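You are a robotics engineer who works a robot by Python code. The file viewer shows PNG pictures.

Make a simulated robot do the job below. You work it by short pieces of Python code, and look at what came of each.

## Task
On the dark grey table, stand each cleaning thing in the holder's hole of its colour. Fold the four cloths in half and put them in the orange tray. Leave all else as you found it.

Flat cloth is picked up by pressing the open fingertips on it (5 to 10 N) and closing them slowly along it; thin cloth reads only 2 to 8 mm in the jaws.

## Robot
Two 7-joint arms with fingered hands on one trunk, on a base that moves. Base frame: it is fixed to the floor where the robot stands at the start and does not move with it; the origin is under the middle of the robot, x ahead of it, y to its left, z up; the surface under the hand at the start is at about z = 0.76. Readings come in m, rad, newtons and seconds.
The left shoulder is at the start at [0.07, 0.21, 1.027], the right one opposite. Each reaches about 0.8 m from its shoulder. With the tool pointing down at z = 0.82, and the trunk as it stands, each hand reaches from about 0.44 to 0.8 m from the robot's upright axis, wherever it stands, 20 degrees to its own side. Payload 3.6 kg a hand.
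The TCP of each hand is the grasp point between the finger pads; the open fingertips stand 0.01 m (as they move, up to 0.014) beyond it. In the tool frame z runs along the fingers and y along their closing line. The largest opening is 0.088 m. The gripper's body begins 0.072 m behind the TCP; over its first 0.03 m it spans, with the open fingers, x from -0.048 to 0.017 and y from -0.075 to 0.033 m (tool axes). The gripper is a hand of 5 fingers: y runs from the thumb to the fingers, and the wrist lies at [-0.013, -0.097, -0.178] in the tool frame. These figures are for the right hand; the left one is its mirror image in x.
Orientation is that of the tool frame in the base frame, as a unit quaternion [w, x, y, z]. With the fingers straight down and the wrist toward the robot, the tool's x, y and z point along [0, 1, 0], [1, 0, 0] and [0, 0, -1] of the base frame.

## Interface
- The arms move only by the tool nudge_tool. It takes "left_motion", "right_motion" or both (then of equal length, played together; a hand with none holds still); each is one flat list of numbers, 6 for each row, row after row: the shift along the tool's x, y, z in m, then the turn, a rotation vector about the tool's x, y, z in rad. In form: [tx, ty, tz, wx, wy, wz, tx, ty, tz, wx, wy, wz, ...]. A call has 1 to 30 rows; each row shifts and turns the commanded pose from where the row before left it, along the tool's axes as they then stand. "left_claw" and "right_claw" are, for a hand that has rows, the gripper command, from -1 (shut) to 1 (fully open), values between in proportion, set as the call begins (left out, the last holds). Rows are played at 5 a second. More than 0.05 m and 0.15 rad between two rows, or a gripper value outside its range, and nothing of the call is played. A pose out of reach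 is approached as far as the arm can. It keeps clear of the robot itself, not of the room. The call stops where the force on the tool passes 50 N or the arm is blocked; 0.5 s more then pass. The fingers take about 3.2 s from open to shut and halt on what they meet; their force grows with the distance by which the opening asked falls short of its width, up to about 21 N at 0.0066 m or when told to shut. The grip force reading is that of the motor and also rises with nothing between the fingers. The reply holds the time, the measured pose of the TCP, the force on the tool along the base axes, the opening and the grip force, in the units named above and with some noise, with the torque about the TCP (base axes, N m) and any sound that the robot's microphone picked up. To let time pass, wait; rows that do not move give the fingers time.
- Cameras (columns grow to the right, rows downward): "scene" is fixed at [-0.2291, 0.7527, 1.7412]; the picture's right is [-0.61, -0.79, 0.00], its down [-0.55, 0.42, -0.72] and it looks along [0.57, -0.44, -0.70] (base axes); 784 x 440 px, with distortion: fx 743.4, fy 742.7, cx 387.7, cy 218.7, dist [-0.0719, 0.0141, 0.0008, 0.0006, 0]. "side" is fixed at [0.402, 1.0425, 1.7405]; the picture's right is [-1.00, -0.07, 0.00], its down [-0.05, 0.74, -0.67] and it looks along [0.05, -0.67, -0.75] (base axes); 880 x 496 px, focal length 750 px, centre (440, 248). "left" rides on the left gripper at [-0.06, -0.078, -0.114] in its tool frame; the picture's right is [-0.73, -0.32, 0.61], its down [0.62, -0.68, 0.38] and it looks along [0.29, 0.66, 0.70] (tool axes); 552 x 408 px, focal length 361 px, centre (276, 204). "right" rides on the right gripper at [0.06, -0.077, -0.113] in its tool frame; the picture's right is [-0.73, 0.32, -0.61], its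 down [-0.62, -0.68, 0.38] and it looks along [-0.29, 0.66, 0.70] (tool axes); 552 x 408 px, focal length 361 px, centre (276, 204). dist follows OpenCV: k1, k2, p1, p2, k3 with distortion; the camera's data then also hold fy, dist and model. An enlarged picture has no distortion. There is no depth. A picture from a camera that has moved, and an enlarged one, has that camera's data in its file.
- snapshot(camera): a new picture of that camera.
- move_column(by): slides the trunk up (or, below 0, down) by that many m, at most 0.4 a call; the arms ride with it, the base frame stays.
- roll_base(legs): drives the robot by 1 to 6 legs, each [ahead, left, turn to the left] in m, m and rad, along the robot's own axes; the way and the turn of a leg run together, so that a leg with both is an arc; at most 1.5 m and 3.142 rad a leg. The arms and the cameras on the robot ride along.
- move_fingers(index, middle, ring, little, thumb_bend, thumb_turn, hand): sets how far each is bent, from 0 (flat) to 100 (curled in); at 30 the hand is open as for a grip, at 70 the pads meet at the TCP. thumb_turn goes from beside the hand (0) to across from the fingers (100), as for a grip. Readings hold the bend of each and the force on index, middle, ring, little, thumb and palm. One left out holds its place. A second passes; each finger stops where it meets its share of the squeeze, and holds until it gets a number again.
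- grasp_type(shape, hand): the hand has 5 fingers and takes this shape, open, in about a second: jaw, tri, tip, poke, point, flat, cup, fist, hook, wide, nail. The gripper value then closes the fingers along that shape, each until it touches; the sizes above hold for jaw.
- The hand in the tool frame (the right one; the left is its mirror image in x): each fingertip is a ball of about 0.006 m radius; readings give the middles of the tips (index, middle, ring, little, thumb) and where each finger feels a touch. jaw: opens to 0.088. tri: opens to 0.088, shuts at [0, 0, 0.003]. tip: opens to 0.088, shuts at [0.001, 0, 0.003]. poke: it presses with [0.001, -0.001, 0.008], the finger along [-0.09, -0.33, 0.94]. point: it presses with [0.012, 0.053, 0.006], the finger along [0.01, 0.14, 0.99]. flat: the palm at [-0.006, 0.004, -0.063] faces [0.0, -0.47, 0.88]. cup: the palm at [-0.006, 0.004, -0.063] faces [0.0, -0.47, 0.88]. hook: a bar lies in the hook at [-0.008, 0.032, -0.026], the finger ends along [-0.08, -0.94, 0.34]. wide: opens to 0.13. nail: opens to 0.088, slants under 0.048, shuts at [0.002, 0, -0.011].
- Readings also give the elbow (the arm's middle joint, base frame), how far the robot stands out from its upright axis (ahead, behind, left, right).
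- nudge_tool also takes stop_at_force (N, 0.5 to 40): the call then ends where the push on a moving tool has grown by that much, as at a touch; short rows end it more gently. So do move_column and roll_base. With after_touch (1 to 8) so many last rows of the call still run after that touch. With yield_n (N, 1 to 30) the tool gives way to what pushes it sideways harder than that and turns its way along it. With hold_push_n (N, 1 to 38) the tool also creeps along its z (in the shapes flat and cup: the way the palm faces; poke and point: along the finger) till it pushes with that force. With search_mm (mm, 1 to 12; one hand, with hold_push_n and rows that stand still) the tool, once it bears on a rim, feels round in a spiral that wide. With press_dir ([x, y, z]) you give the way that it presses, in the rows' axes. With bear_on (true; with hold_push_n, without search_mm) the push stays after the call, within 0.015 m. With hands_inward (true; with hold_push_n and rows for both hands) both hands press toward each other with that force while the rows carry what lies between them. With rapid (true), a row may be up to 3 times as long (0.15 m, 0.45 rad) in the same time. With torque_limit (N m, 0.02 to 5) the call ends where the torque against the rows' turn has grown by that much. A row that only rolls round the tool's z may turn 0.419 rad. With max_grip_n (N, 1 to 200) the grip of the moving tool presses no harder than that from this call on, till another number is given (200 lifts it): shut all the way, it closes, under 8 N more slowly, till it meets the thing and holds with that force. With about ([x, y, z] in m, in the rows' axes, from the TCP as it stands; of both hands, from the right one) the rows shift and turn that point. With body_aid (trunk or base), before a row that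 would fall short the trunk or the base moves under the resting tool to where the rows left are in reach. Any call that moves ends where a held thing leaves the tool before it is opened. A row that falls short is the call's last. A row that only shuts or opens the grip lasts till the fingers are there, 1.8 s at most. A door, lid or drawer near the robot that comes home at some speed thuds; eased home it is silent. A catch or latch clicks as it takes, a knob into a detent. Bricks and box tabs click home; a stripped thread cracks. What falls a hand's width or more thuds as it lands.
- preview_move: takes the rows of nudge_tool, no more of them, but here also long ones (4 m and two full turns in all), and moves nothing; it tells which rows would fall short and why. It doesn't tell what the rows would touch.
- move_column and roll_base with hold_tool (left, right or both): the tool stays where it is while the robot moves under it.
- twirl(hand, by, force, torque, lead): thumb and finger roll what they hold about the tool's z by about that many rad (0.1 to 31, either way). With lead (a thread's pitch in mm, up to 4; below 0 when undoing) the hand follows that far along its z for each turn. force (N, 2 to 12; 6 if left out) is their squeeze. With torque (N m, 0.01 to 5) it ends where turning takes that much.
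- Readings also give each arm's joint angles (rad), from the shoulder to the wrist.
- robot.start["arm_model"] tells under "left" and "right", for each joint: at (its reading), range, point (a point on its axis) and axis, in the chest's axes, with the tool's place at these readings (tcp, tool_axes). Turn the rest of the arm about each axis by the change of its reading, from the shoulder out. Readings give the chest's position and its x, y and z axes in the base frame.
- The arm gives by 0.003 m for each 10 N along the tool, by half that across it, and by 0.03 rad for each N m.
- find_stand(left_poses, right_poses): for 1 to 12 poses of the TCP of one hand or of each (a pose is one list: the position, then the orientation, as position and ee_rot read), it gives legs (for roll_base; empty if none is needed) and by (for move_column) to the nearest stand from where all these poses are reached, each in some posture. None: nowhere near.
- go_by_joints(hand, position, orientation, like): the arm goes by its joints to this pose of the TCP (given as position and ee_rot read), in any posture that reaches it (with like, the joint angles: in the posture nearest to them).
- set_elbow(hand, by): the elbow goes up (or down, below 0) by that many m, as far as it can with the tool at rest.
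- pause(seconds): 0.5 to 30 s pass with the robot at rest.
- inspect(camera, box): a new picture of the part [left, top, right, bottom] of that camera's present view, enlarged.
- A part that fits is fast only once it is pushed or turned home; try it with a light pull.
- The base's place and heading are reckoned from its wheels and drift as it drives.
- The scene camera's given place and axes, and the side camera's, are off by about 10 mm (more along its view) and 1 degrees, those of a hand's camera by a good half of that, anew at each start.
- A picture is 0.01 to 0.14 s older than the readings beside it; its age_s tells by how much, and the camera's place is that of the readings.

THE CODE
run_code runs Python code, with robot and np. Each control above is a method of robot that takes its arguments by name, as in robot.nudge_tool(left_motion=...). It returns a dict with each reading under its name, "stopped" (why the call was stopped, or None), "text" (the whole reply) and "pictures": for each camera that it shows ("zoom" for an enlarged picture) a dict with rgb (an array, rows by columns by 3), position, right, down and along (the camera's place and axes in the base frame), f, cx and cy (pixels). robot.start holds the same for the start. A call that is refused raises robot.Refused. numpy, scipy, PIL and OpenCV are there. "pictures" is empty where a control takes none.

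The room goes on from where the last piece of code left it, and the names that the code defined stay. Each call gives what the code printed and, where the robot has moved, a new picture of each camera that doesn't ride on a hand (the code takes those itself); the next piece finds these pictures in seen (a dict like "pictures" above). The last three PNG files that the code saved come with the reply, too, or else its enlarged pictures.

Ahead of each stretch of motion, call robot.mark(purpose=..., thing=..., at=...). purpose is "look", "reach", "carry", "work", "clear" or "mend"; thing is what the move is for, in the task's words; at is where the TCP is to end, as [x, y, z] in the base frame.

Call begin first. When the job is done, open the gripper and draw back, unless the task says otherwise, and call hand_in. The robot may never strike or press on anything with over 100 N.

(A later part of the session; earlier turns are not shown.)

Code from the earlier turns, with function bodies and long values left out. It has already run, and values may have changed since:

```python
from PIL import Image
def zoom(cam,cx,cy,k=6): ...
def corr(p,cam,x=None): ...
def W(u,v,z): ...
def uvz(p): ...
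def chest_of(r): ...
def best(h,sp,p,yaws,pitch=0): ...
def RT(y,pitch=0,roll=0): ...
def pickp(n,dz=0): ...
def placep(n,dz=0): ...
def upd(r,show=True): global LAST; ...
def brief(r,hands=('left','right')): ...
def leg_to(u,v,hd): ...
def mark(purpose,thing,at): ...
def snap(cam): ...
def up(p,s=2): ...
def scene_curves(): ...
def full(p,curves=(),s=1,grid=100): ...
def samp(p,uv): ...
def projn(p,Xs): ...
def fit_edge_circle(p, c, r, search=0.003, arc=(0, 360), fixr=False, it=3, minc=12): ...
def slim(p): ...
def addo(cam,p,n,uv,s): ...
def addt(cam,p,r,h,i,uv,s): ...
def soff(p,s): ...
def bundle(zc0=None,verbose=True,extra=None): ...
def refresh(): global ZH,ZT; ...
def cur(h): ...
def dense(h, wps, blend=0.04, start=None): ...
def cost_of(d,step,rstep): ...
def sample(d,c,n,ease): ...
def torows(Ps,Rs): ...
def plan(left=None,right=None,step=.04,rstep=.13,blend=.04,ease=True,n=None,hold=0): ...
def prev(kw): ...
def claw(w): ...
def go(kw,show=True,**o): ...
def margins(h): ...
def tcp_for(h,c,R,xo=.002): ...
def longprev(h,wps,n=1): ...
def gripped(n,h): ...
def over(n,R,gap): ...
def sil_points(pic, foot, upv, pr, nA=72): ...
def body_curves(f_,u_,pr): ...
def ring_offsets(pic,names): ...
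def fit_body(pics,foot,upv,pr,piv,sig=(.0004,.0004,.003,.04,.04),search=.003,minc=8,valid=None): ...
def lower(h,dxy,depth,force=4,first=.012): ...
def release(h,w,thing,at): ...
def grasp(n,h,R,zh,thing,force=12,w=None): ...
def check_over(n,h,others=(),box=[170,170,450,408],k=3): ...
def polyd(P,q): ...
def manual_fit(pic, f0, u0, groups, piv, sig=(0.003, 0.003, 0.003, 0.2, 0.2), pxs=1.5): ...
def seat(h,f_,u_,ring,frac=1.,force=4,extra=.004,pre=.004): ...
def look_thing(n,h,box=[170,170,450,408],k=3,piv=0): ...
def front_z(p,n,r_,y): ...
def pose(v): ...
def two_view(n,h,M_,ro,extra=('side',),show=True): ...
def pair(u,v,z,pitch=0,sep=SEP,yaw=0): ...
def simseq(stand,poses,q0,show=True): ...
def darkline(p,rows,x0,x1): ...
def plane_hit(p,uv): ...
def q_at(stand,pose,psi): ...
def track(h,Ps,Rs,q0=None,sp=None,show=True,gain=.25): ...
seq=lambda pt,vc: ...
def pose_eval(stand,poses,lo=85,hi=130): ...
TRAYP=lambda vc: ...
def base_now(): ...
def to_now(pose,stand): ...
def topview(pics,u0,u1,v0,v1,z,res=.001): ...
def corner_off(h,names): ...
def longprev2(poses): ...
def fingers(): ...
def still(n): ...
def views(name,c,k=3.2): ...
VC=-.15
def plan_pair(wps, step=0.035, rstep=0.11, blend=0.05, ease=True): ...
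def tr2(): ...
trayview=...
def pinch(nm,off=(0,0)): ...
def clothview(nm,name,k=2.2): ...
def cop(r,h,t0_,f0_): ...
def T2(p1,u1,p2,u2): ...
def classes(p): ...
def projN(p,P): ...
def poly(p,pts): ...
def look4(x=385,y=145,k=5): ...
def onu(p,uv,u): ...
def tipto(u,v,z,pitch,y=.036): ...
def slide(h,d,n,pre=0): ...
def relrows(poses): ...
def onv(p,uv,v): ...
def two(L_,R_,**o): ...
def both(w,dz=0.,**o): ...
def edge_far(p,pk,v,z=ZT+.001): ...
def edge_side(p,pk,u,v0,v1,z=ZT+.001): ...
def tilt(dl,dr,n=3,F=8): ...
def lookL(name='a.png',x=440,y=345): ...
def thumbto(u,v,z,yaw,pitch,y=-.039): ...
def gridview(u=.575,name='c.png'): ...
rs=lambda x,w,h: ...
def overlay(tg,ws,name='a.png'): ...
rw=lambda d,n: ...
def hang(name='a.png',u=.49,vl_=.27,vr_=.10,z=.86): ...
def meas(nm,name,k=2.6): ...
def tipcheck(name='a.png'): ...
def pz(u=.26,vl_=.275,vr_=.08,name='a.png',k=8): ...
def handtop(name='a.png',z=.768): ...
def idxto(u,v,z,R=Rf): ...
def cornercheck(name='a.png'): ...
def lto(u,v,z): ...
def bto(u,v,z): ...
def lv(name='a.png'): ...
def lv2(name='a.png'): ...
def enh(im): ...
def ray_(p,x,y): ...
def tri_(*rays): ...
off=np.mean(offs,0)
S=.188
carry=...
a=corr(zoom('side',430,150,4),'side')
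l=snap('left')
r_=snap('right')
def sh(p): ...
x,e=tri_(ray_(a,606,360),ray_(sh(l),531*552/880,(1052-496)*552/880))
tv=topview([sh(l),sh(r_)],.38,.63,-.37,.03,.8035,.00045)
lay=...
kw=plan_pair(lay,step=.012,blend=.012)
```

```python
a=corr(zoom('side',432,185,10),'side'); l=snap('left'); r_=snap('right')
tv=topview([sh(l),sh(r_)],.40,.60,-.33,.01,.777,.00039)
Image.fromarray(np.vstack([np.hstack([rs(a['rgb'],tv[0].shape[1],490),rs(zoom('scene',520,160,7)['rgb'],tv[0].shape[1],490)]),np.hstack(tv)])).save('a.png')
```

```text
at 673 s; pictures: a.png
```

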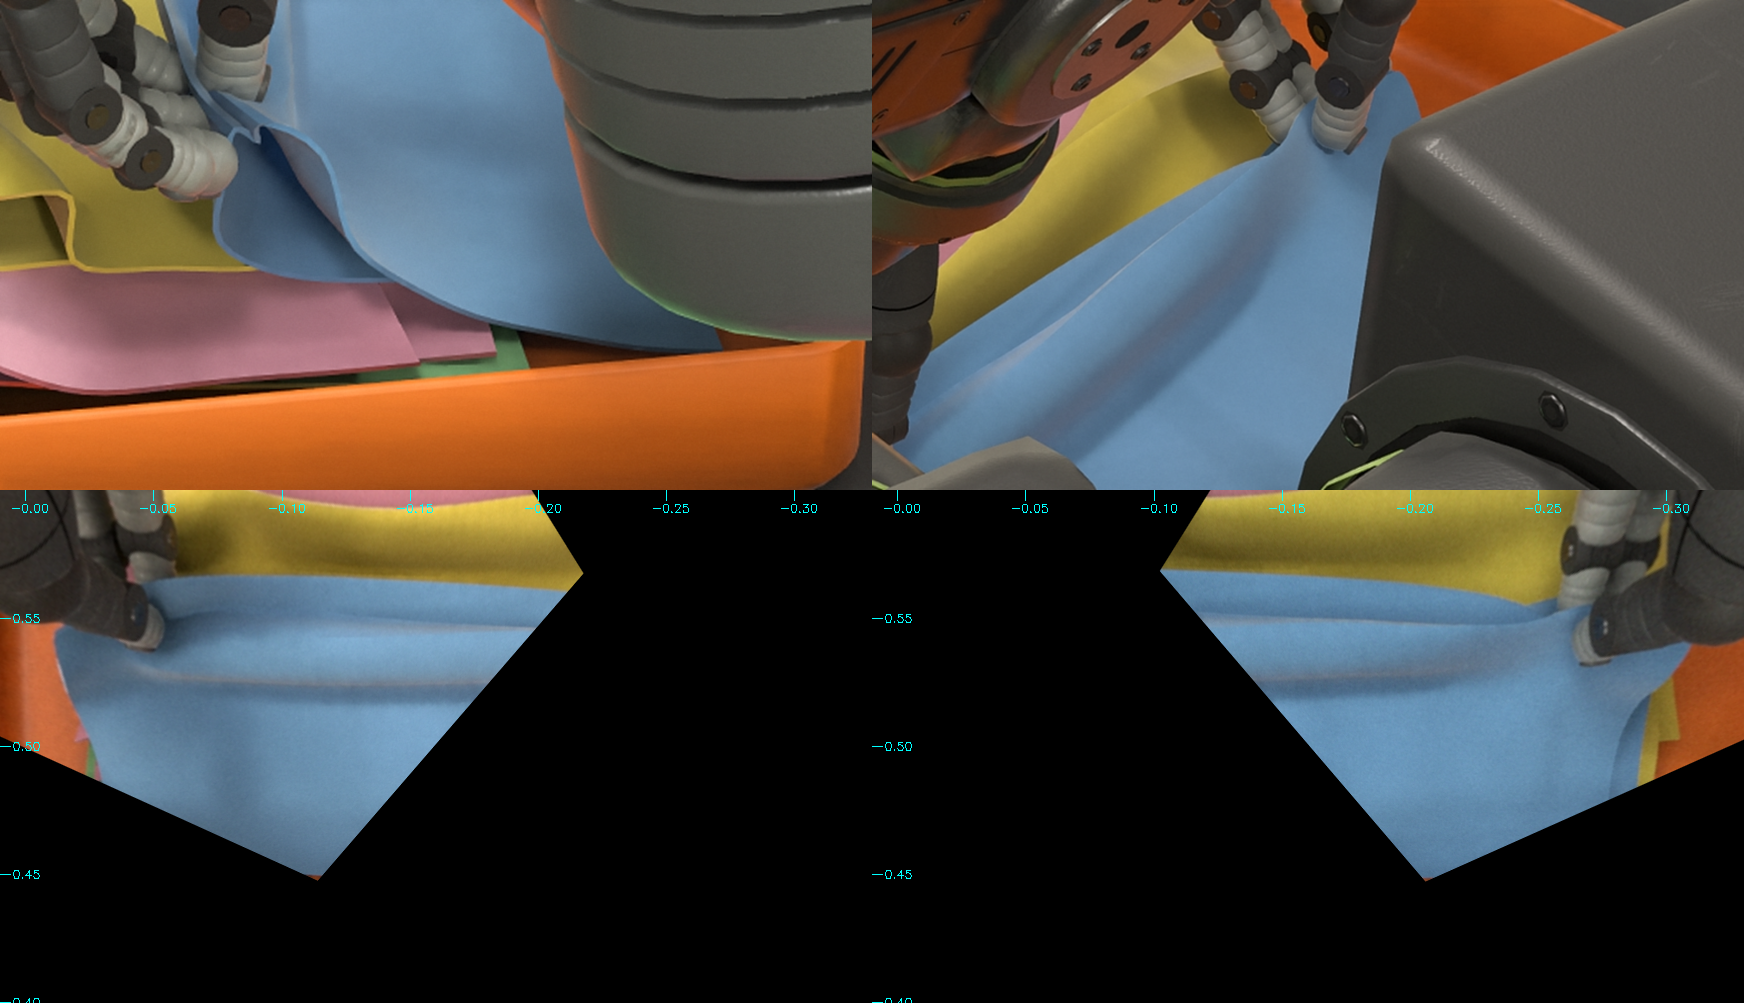

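```python
mark('work','blue cloth',W(.552,VC,.811))
r=go(plan_pair([pair(.552,VC,.811,-14,sep=S)],step=.006))
def edgeview():
    a=corr(zoom('side',428,185,9),'side'); l=snap('left'); r_=snap('right')
    tv=topview([sh(l),sh(r_)],.42,.62,-.33,.01,.777,.00039)
    Image.fromarray(np.vstack([np.hstack([rs(a['rgb'],tv[0].shape[1],490),rs(zoom('scene',505,160,6)['rgb'],tv[0].shape[1],490)]),np.hstack(tv)])).save('a.png'); return a
a=edgeview()
```

```text
t 674.4 stopped: None
  > left joints allow a turn about the tool's z of: [1.92, -0.524]
  > right joints allow a turn about the tool's z of: [1.745, -0.175]
  left uvz [ 0.5526 -0.0561  0.8104] yaw -0.0 tilt 13.7 F [0.3, -0.6, -0.1] w 0.0 g 20.6 q [1.26, -0.03, -1.74, 1.17, 0.92, -1.3, 1.62] elb [0.449 0.235 1.091]
  right uvz [ 0.5525 -0.244   0.811 ] yaw 0.3 tilt 13.9 F [-0.4, 0.4, 0.6] w 0.0 g 21.4 q [1.54, 0.77, -2.13, 1.39, -1.72, 0.62, -2.62] elb [ 0.259 -0.314  1.166]
at 674 s; pictures: scene, side, a.png
```

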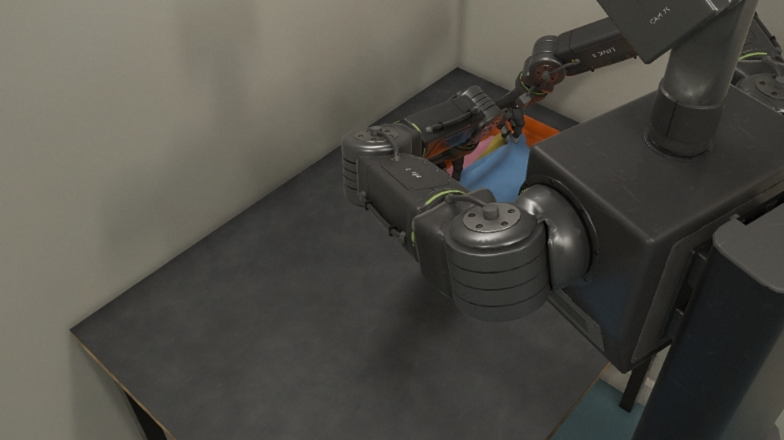

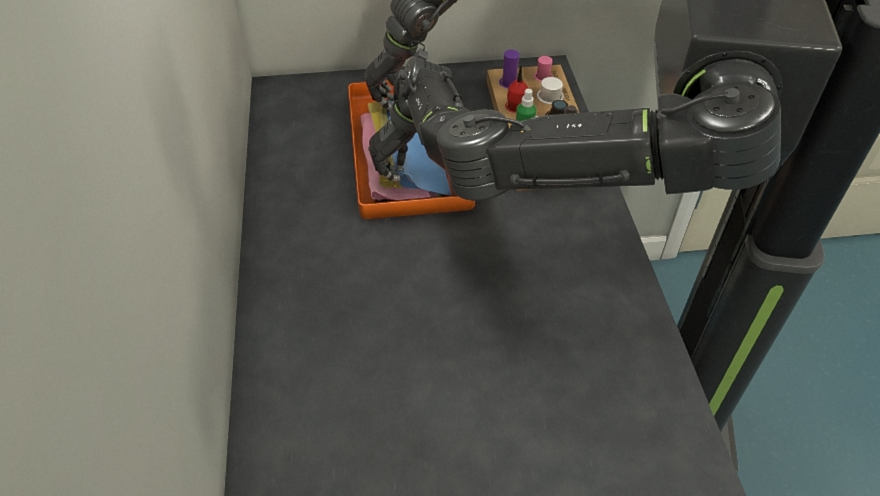

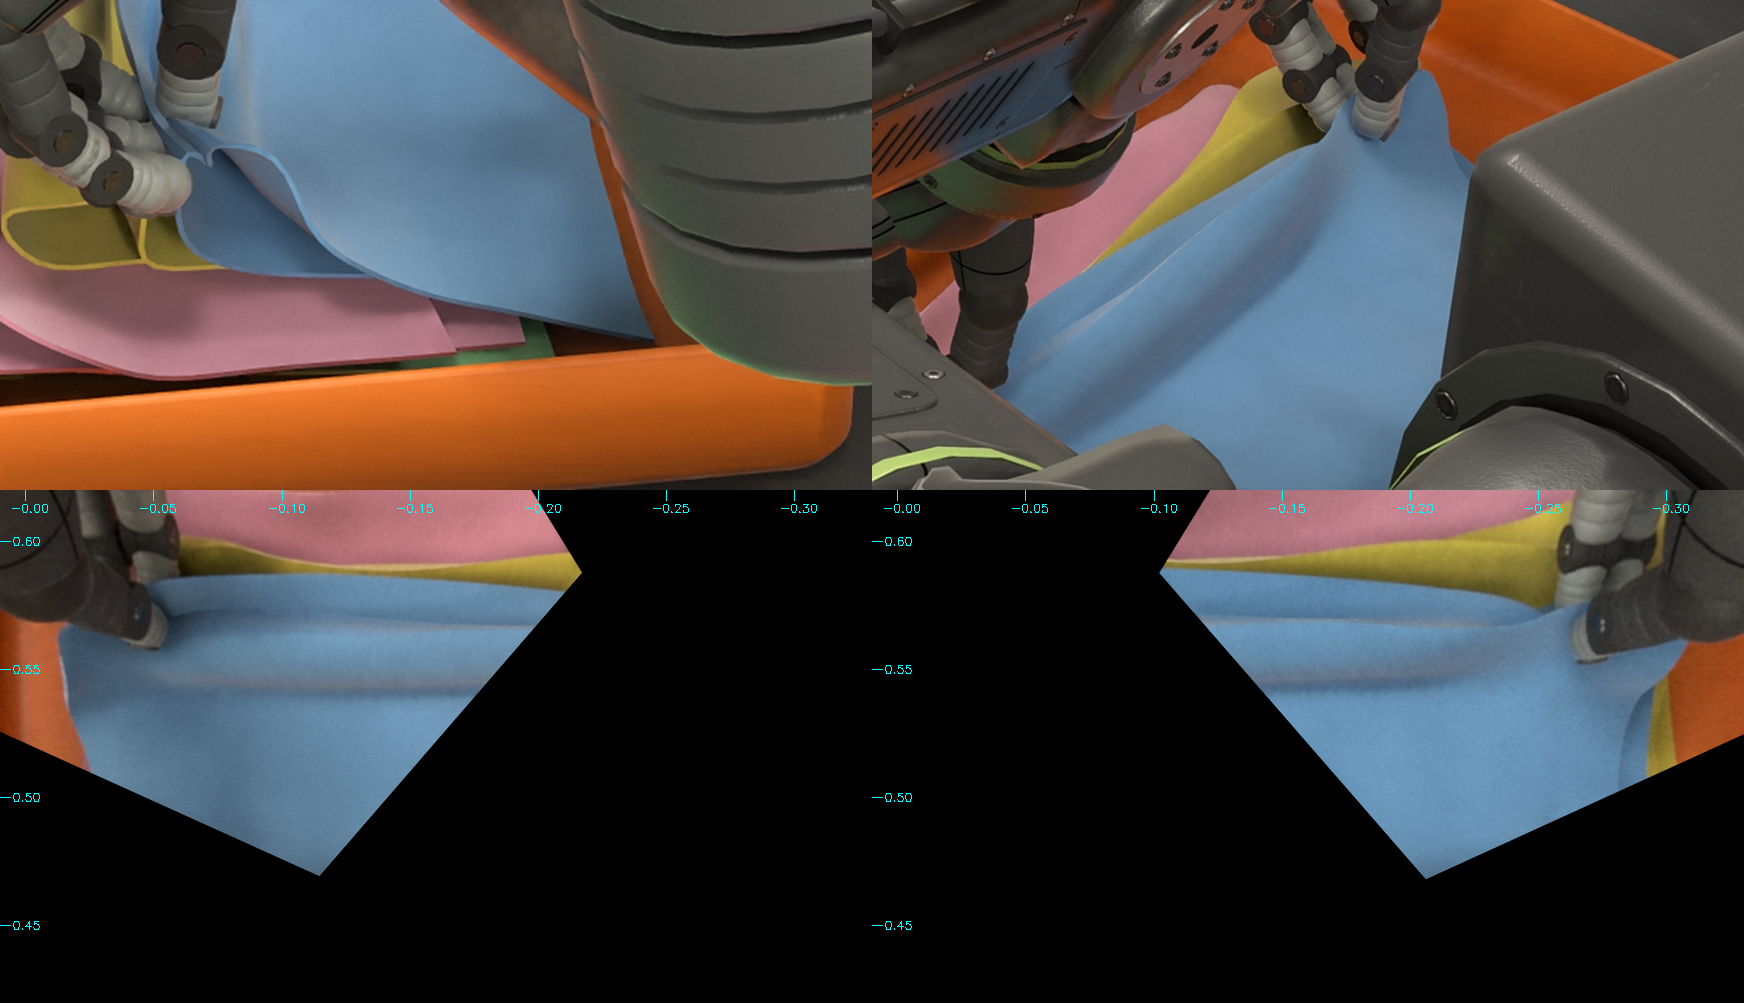

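```python
mark('clear','blue cloth',W(.552,VC,.845))
kw=plan_pair([pair(.553,VC,.813,-14,sep=S)],step=.0006,ease=False)
kw={k:v+[0.]*12 for k,v in kw.items()}; print(len(kw['left_motion'])//6)
r=go(kw,left_claw=claw(.028),right_claw=claw(.028))
r=go(plan_pair([pair(.553,VC,.843,-12,sep=S)],step=.011,ease=False))
a=edgeview(); look4(430,150,4)
```

```text
6
t 675.9 stopped: None
  > left joints allow a turn about the tool's z of: [1.92, -0.524]
  > right joints allow a turn about the tool's z of: [1.745, -0.175]
  left uvz [ 0.5522 -0.0561  0.8136] yaw -0.2 tilt 14.0 F [0.2, -0.1, -0.2] w 0.0293 g 0.0 q [1.26, -0.02, -1.74, 1.18, 0.92, -1.3, 1.61] elb [0.451 0.237 1.092]
  right uvz [ 0.553  -0.2441  0.8128] yaw 0.2 tilt 14.3 F [-0.1, 0.0, 0.6] w 0.0293 g 0.0 q [1.54, 0.76, -2.13, 1.39, -1.71, 0.64, -2.62] elb [ 0.26  -0.314  1.167]
t 677.0 stopped: None
  > left joints allow a turn about the tool's z of: [2.094, -0.698]
  > right joints allow a turn about the tool's z of: [1.745, -0.175]
  left uvz [ 0.5526 -0.056   0.8431] yaw 0.3 tilt 12.2 F [0.5, -0.5, -0.2] w 0.0291 g 0.0 q [1.38, -0.02, -1.81, 1.26, 1.0, -1.31, 1.69] elb [0.46  0.237 1.124]
  right uvz [ 0.5528 -0.2437  0.8432] yaw -0.2 tilt 12.0 F [0.5, 0.0, 0.6] w 0.0293 g 0.0 q [1.61, 0.82, -2.13, 1.48, -1.77, 0.65, -2.56] elb [ 0.247 -0.323  1.184]
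at 677 s; pictures: scene, side, a.png
```

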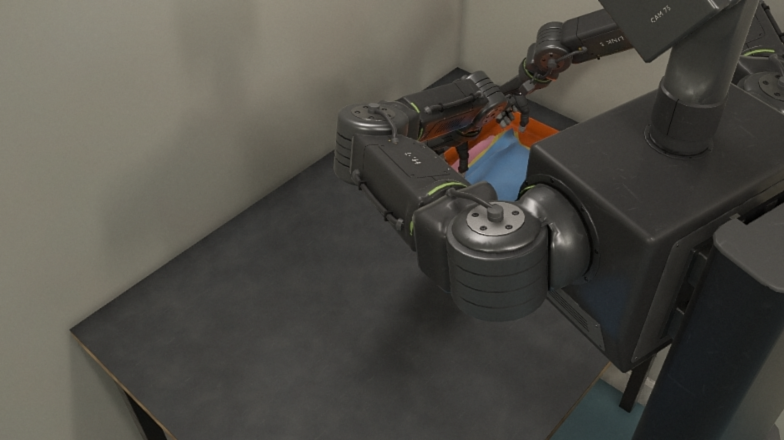

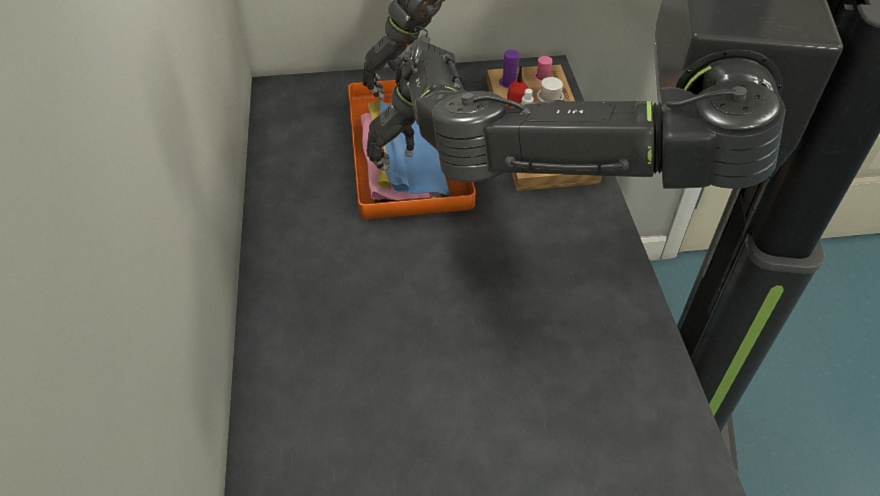

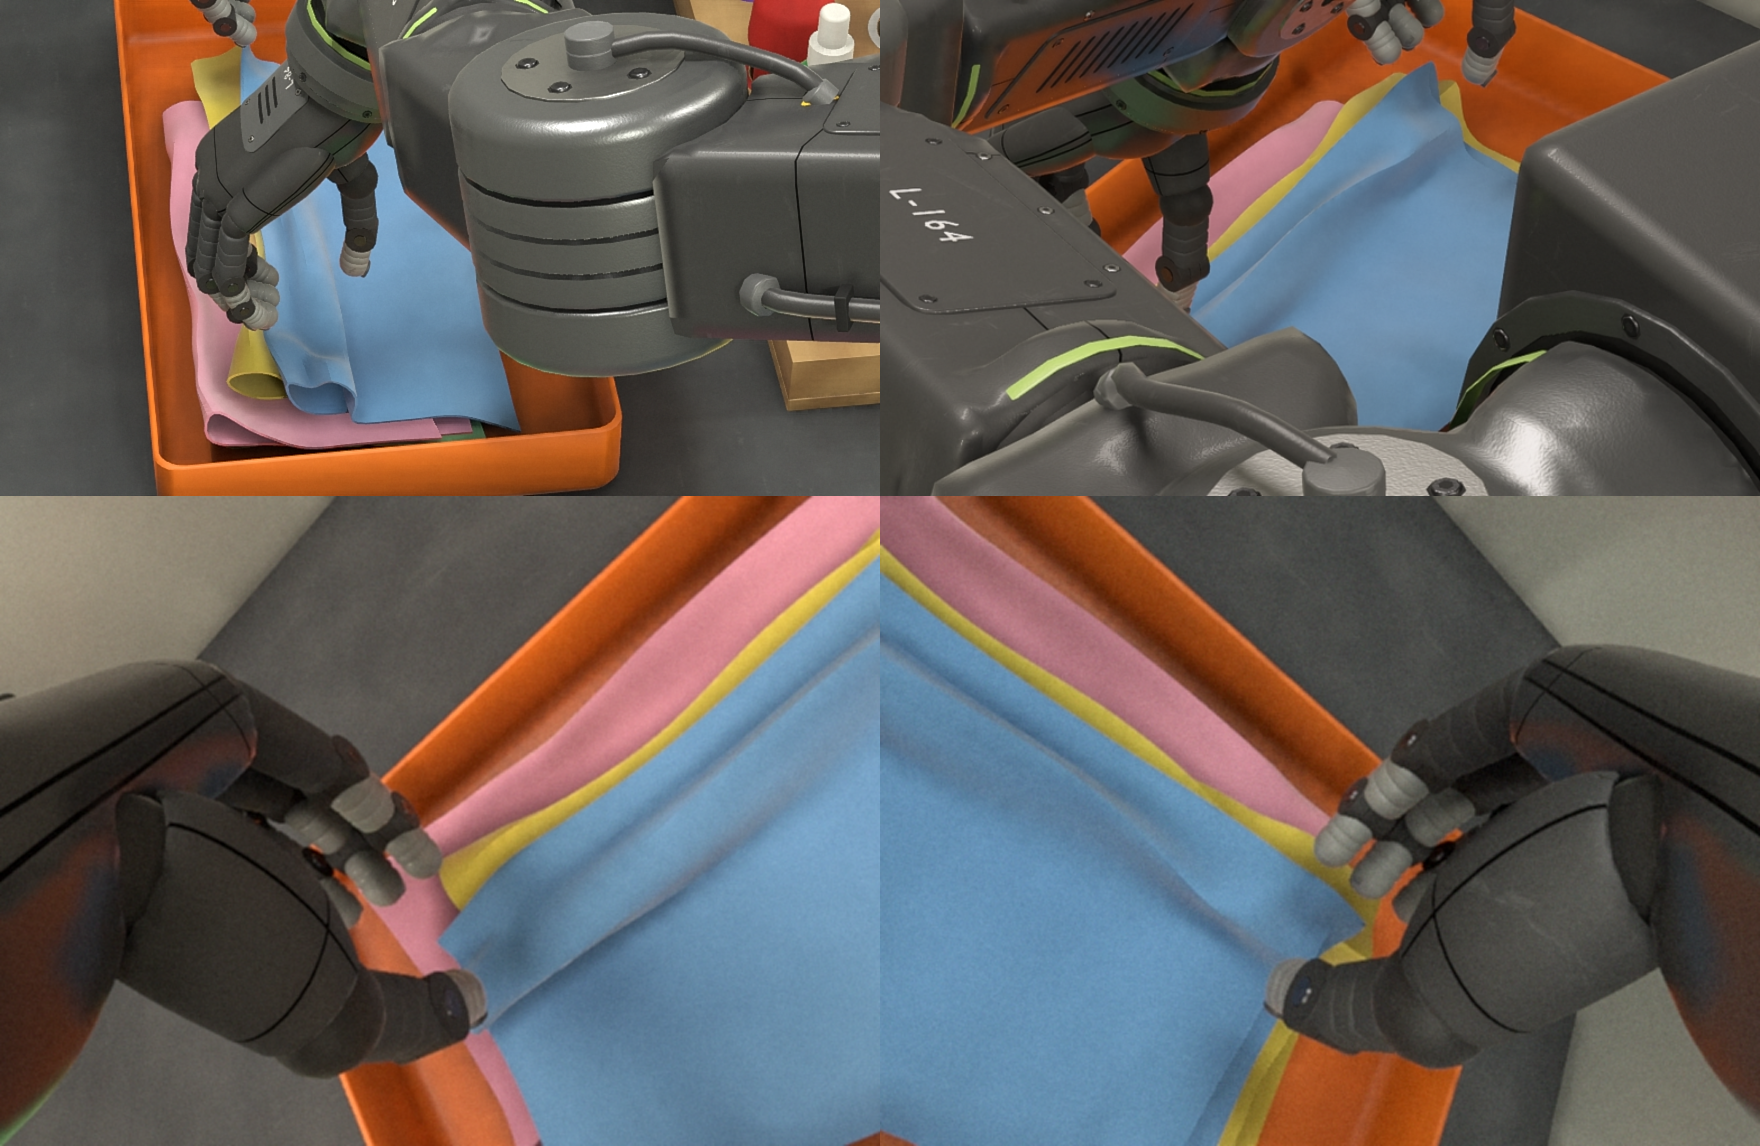

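```python
a=corr(zoom('side',422,188,10),'side'); l=snap('left'); r_=snap('right')
tv=topview([sh(l),sh(r_)],.42,.62,-.33,.01,.777,.00039)
ts=topview([a],.42,.60,-.08,.0,.776,.0002)[0]
Image.fromarray(np.vstack([np.hstack([rs(enh(a['rgb']),tv[0].shape[1],490),rs(enh(zoom('right',200,350,3)['rgb']),tv[0].shape[1],490)]),np.hstack([enh(t) for t in tv])])).save('a.png')
Image.fromarray(a['rgb']).resize((1760,992),Image.BICUBIC).save('b.png')
```

```text
at 677 s; pictures: a.png, b.png
```

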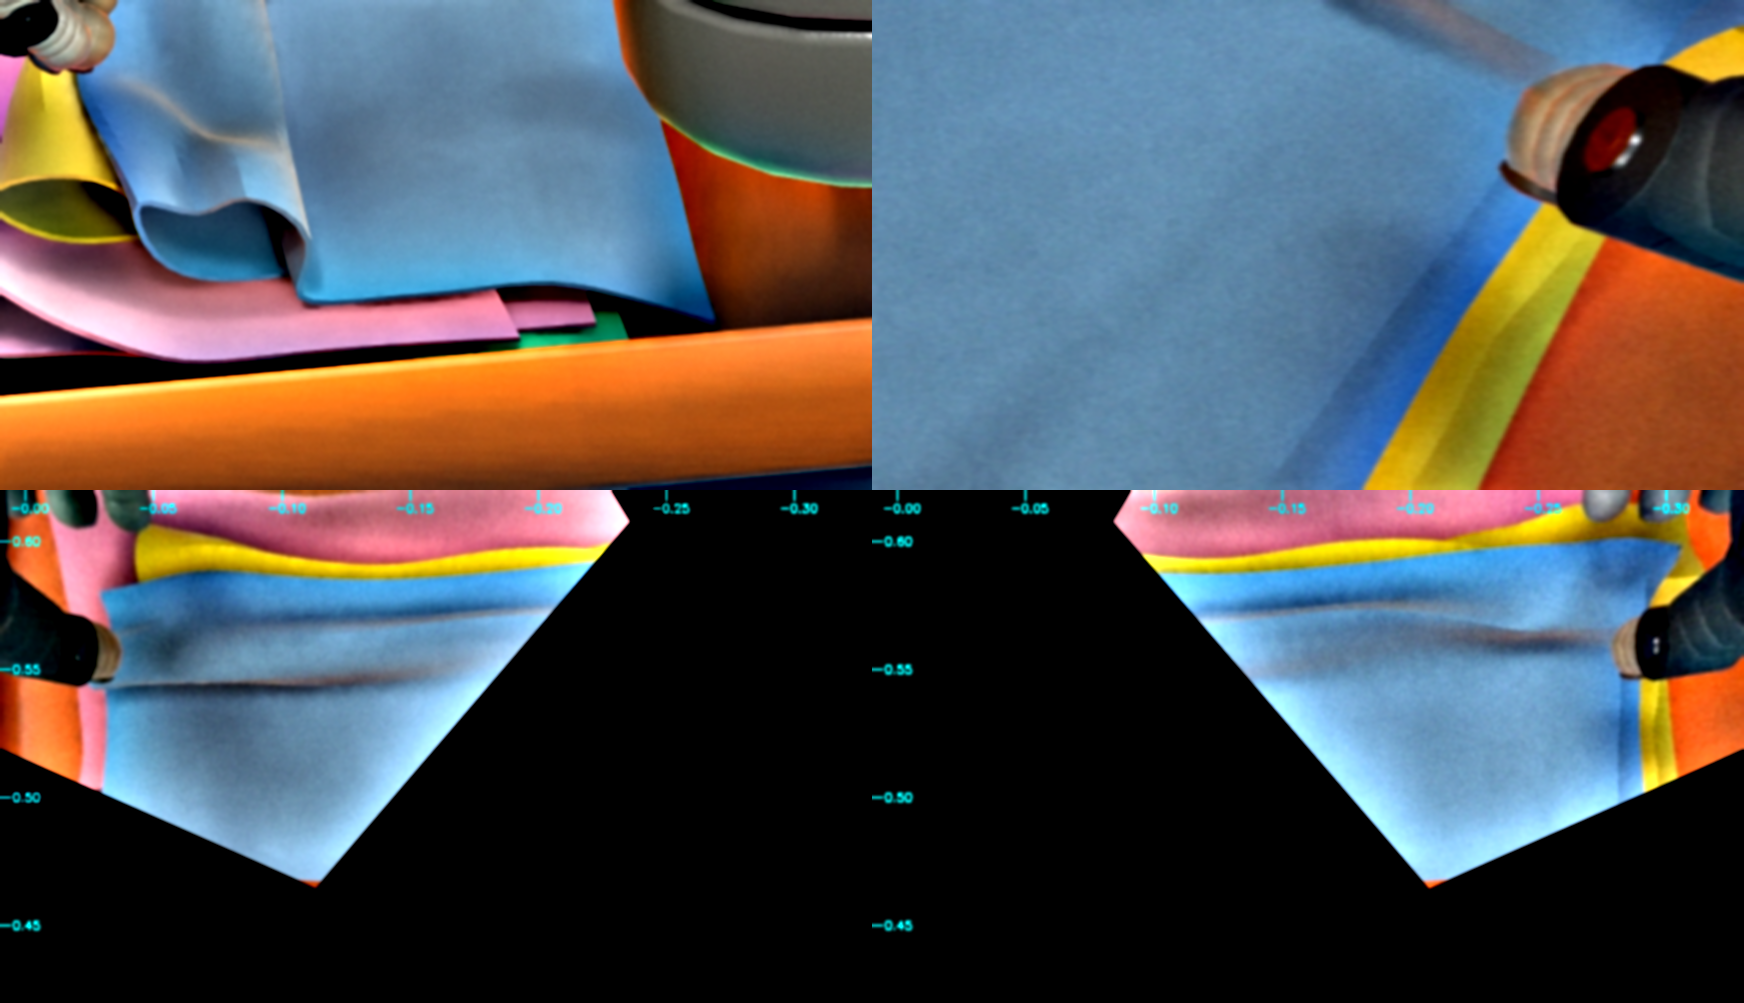

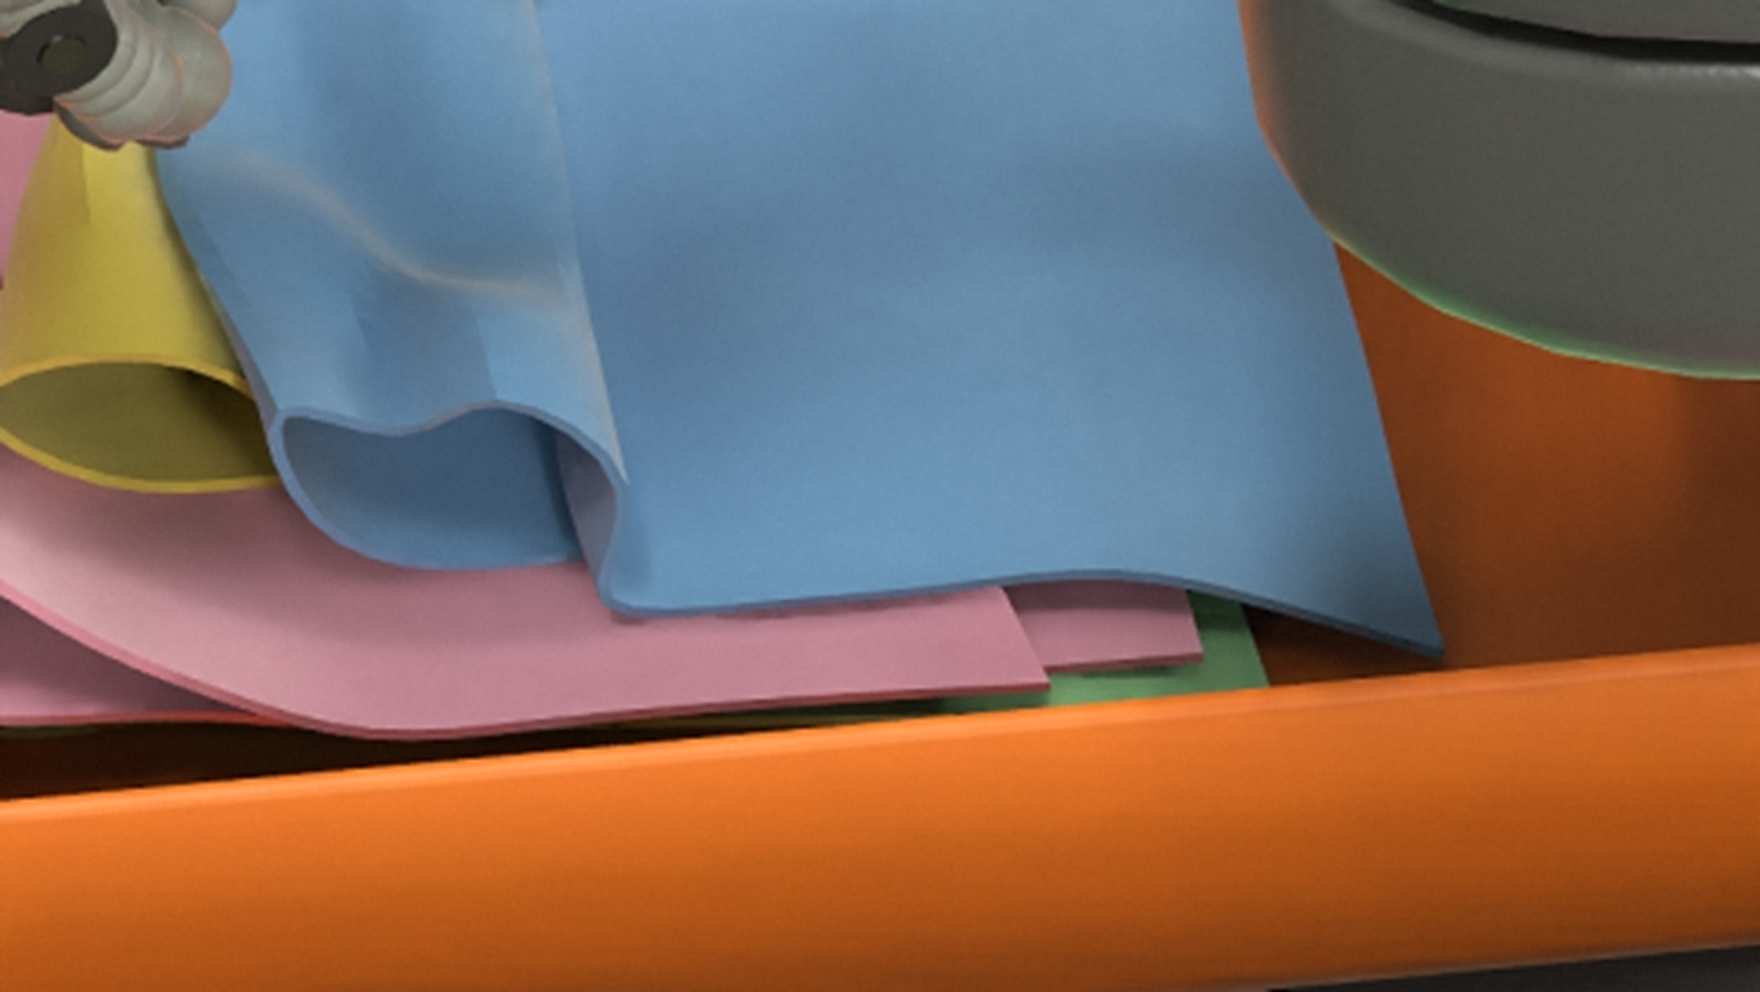

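```python
mark('clear','blue cloth',W(.53,-.12,.98))
kw=plan_pair([pair(.552,VC,.89,-11,sep=S),pair(.535,-.11,.98,-9,sep=S)],step=.035)
if prev(kw):
    tr2(); r=go(kw,left_claw=1,right_claw=1)
    END=(-.21,.33,-5)
    mark('clear','blue cloth',W(.30,.14,.98))
    r=upd(robot.roll_base(legs=[leg_to(*END)]))
trayview('tray.png')
```

```text
preview 6 rows: ['every row is in reach']
left q [ 1.84  0.12 -1.94  1.66  1.32 -1.32  1.84] err 0.0000 margin 0.06 elbow min [0.46 0.23 1.13] max [0.48 0.27 1.26]
right q [ 1.76  0.97 -1.87  1.8  -1.81  1.   -2.46] err 0.0000 margin 0.41 elbow min [ 0.21 -0.35  1.18] max [ 0.25 -0.33  1.22]
t 678.7 stopped: None
  > left joints allow a turn about the tool's z of: [2.443, -0.873]
  > right joints allow a turn about the tool's z of: [1.571, -0.175]
  left uvz [ 0.5352 -0.0167  0.9798] yaw -0.1 tilt 9.2 F [0.2, 0.4, 0.3] w 0.082 g 0.1 q [1.91, 0.09, -2.01, 1.66, 1.39, -1.25, 1.85] elb [0.464 0.27  1.28 ]
  right uvz [ 0.5349 -0.2045  0.9799] yaw -0.2 tilt 9.2 F [0.1, -0.4, 0.4] w 0.0819 g 0.0 q [1.92, 0.94, -2.08, 1.81, -1.74, 0.9, -2.44] elb [ 0.209 -0.339  1.245]
t 682.1 stopped: None
  left uvz [0.2845 0.2368 0.9798] yaw 8.9 tilt 9.2 F [0.1, 0.4, 0.4] w 0.0822 g 0.1 q [1.91, 0.09, -2.01, 1.66, 1.39, -1.25, 1.85] elb [0.17 0.51 1.28]
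  right uvz [0.3132 0.0507 0.9795] yaw 8.6 tilt 9.1 F [0.2, 0.3, 1.1] w 0.0819 g 0.0 q [1.92, 0.94, -2.08, 1.81, -1.74, 0.91, -2.44] elb [ 0.012 -0.132  1.245]
at 684 s; pictures: scene, side, tray.png
```

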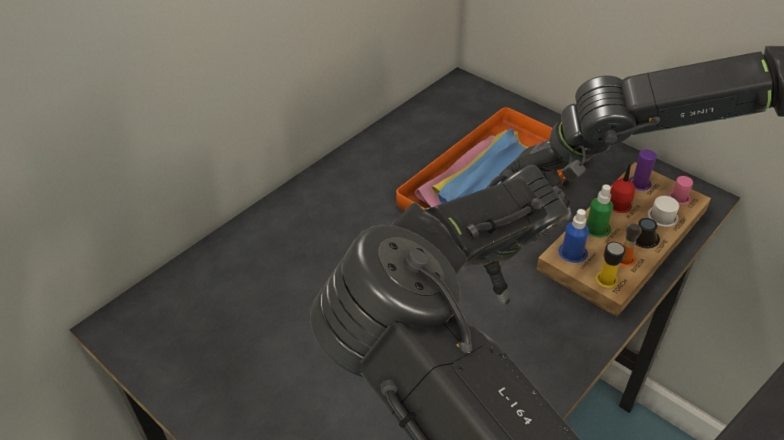

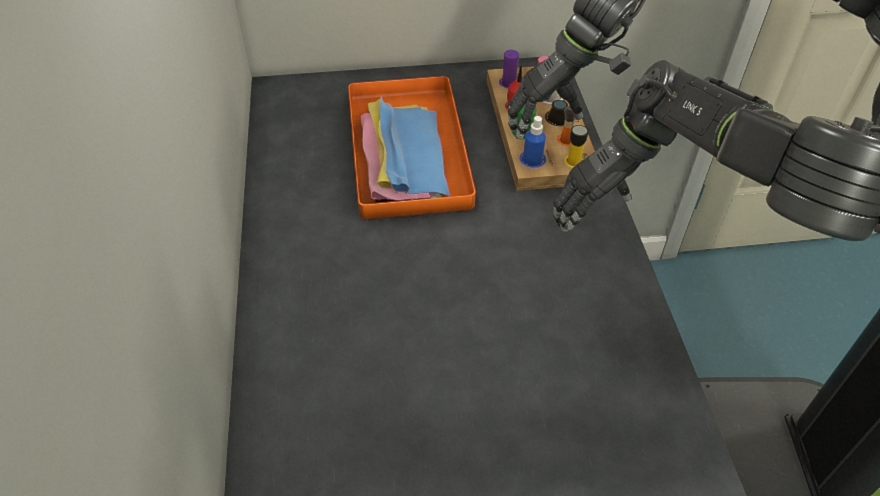

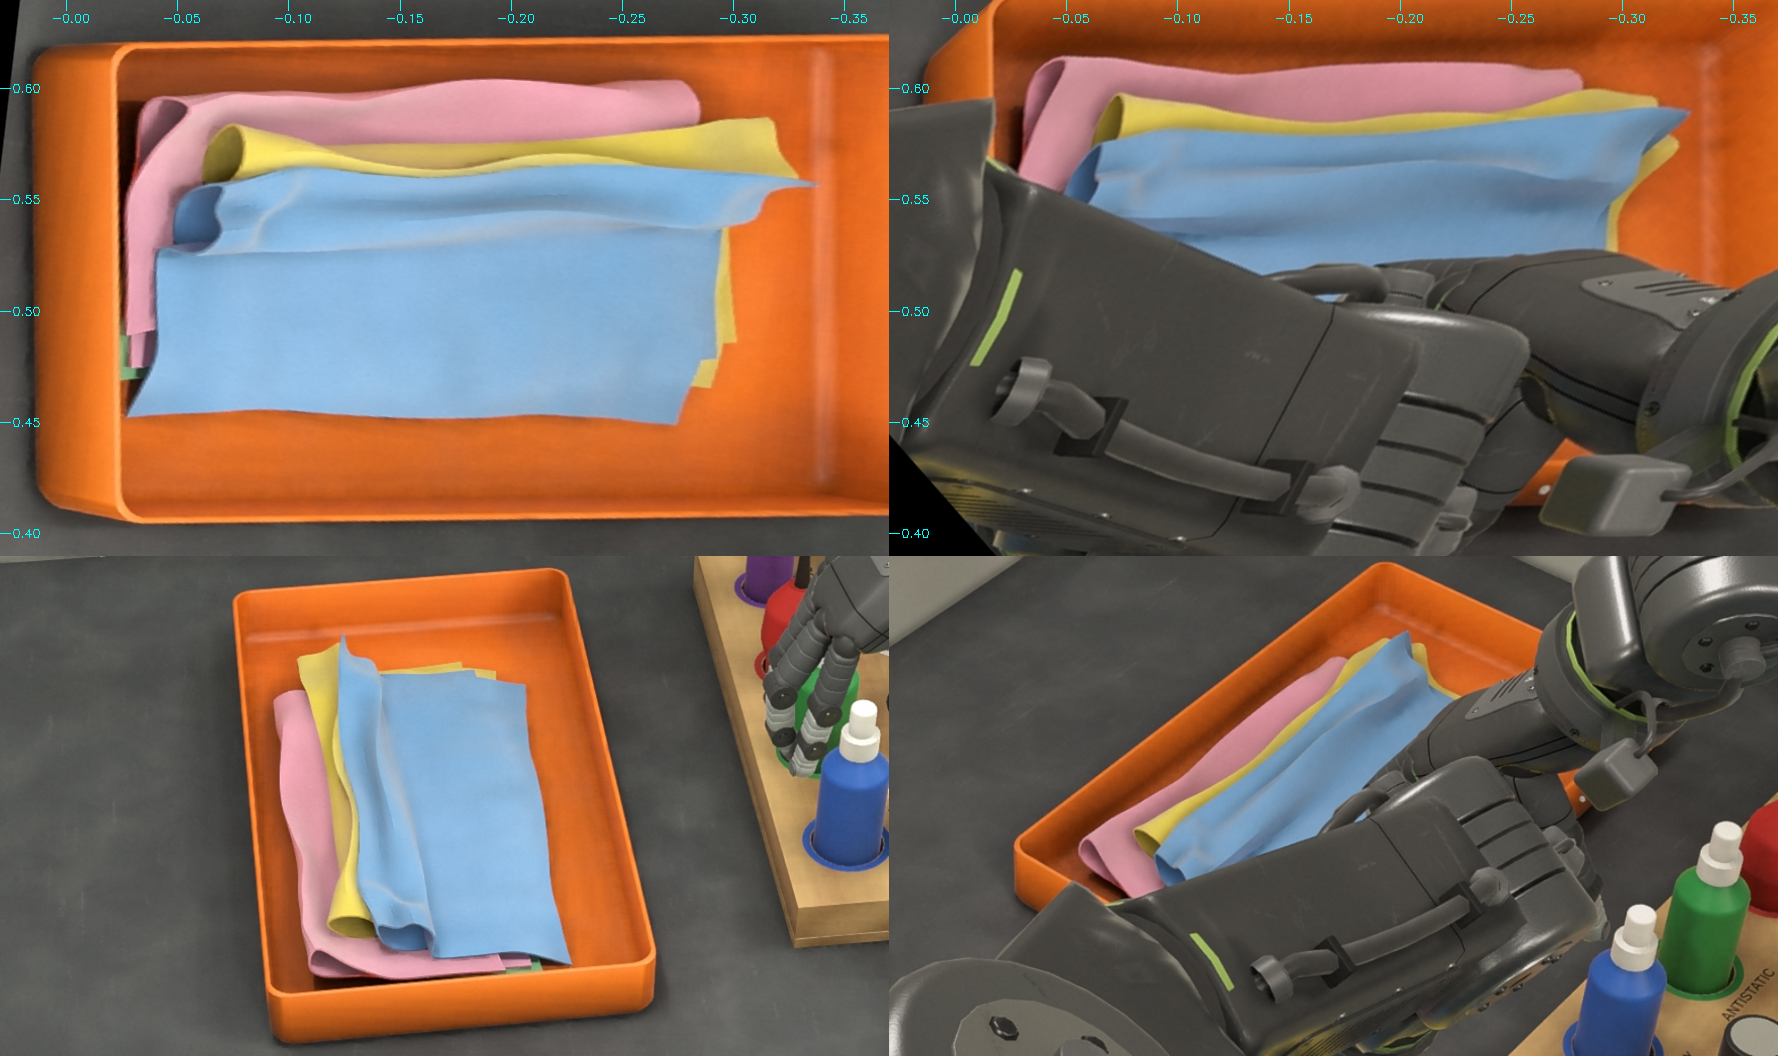

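```python
a=corr(zoom('side',410,112,10),'side'); b=corr(zoom('side',422,186,10),'side'); c=corr(zoom('scene',515,150,10),'scene')
r_=snap('right'); l=snap('left')
Image.fromarray(np.vstack([np.hstack([rs(a['rgb'],880,496),rs(c['rgb'],880,496)]),np.hstack([rs(l['rgb'],880,650),rs(r_['rgb'],880,650)])])).save('a.png')
f=corr(zoom('side',412,148,4.2),'side')
tv=topview([f],.42,.62,-.35,-.0,.776,.0002)[0]
Image.fromarray(np.vstack([tv,enh(tv)])[::1]).resize((1400,1600)).save('b.png')
```

```text
at 690 s; pictures: a.png, b.png
```

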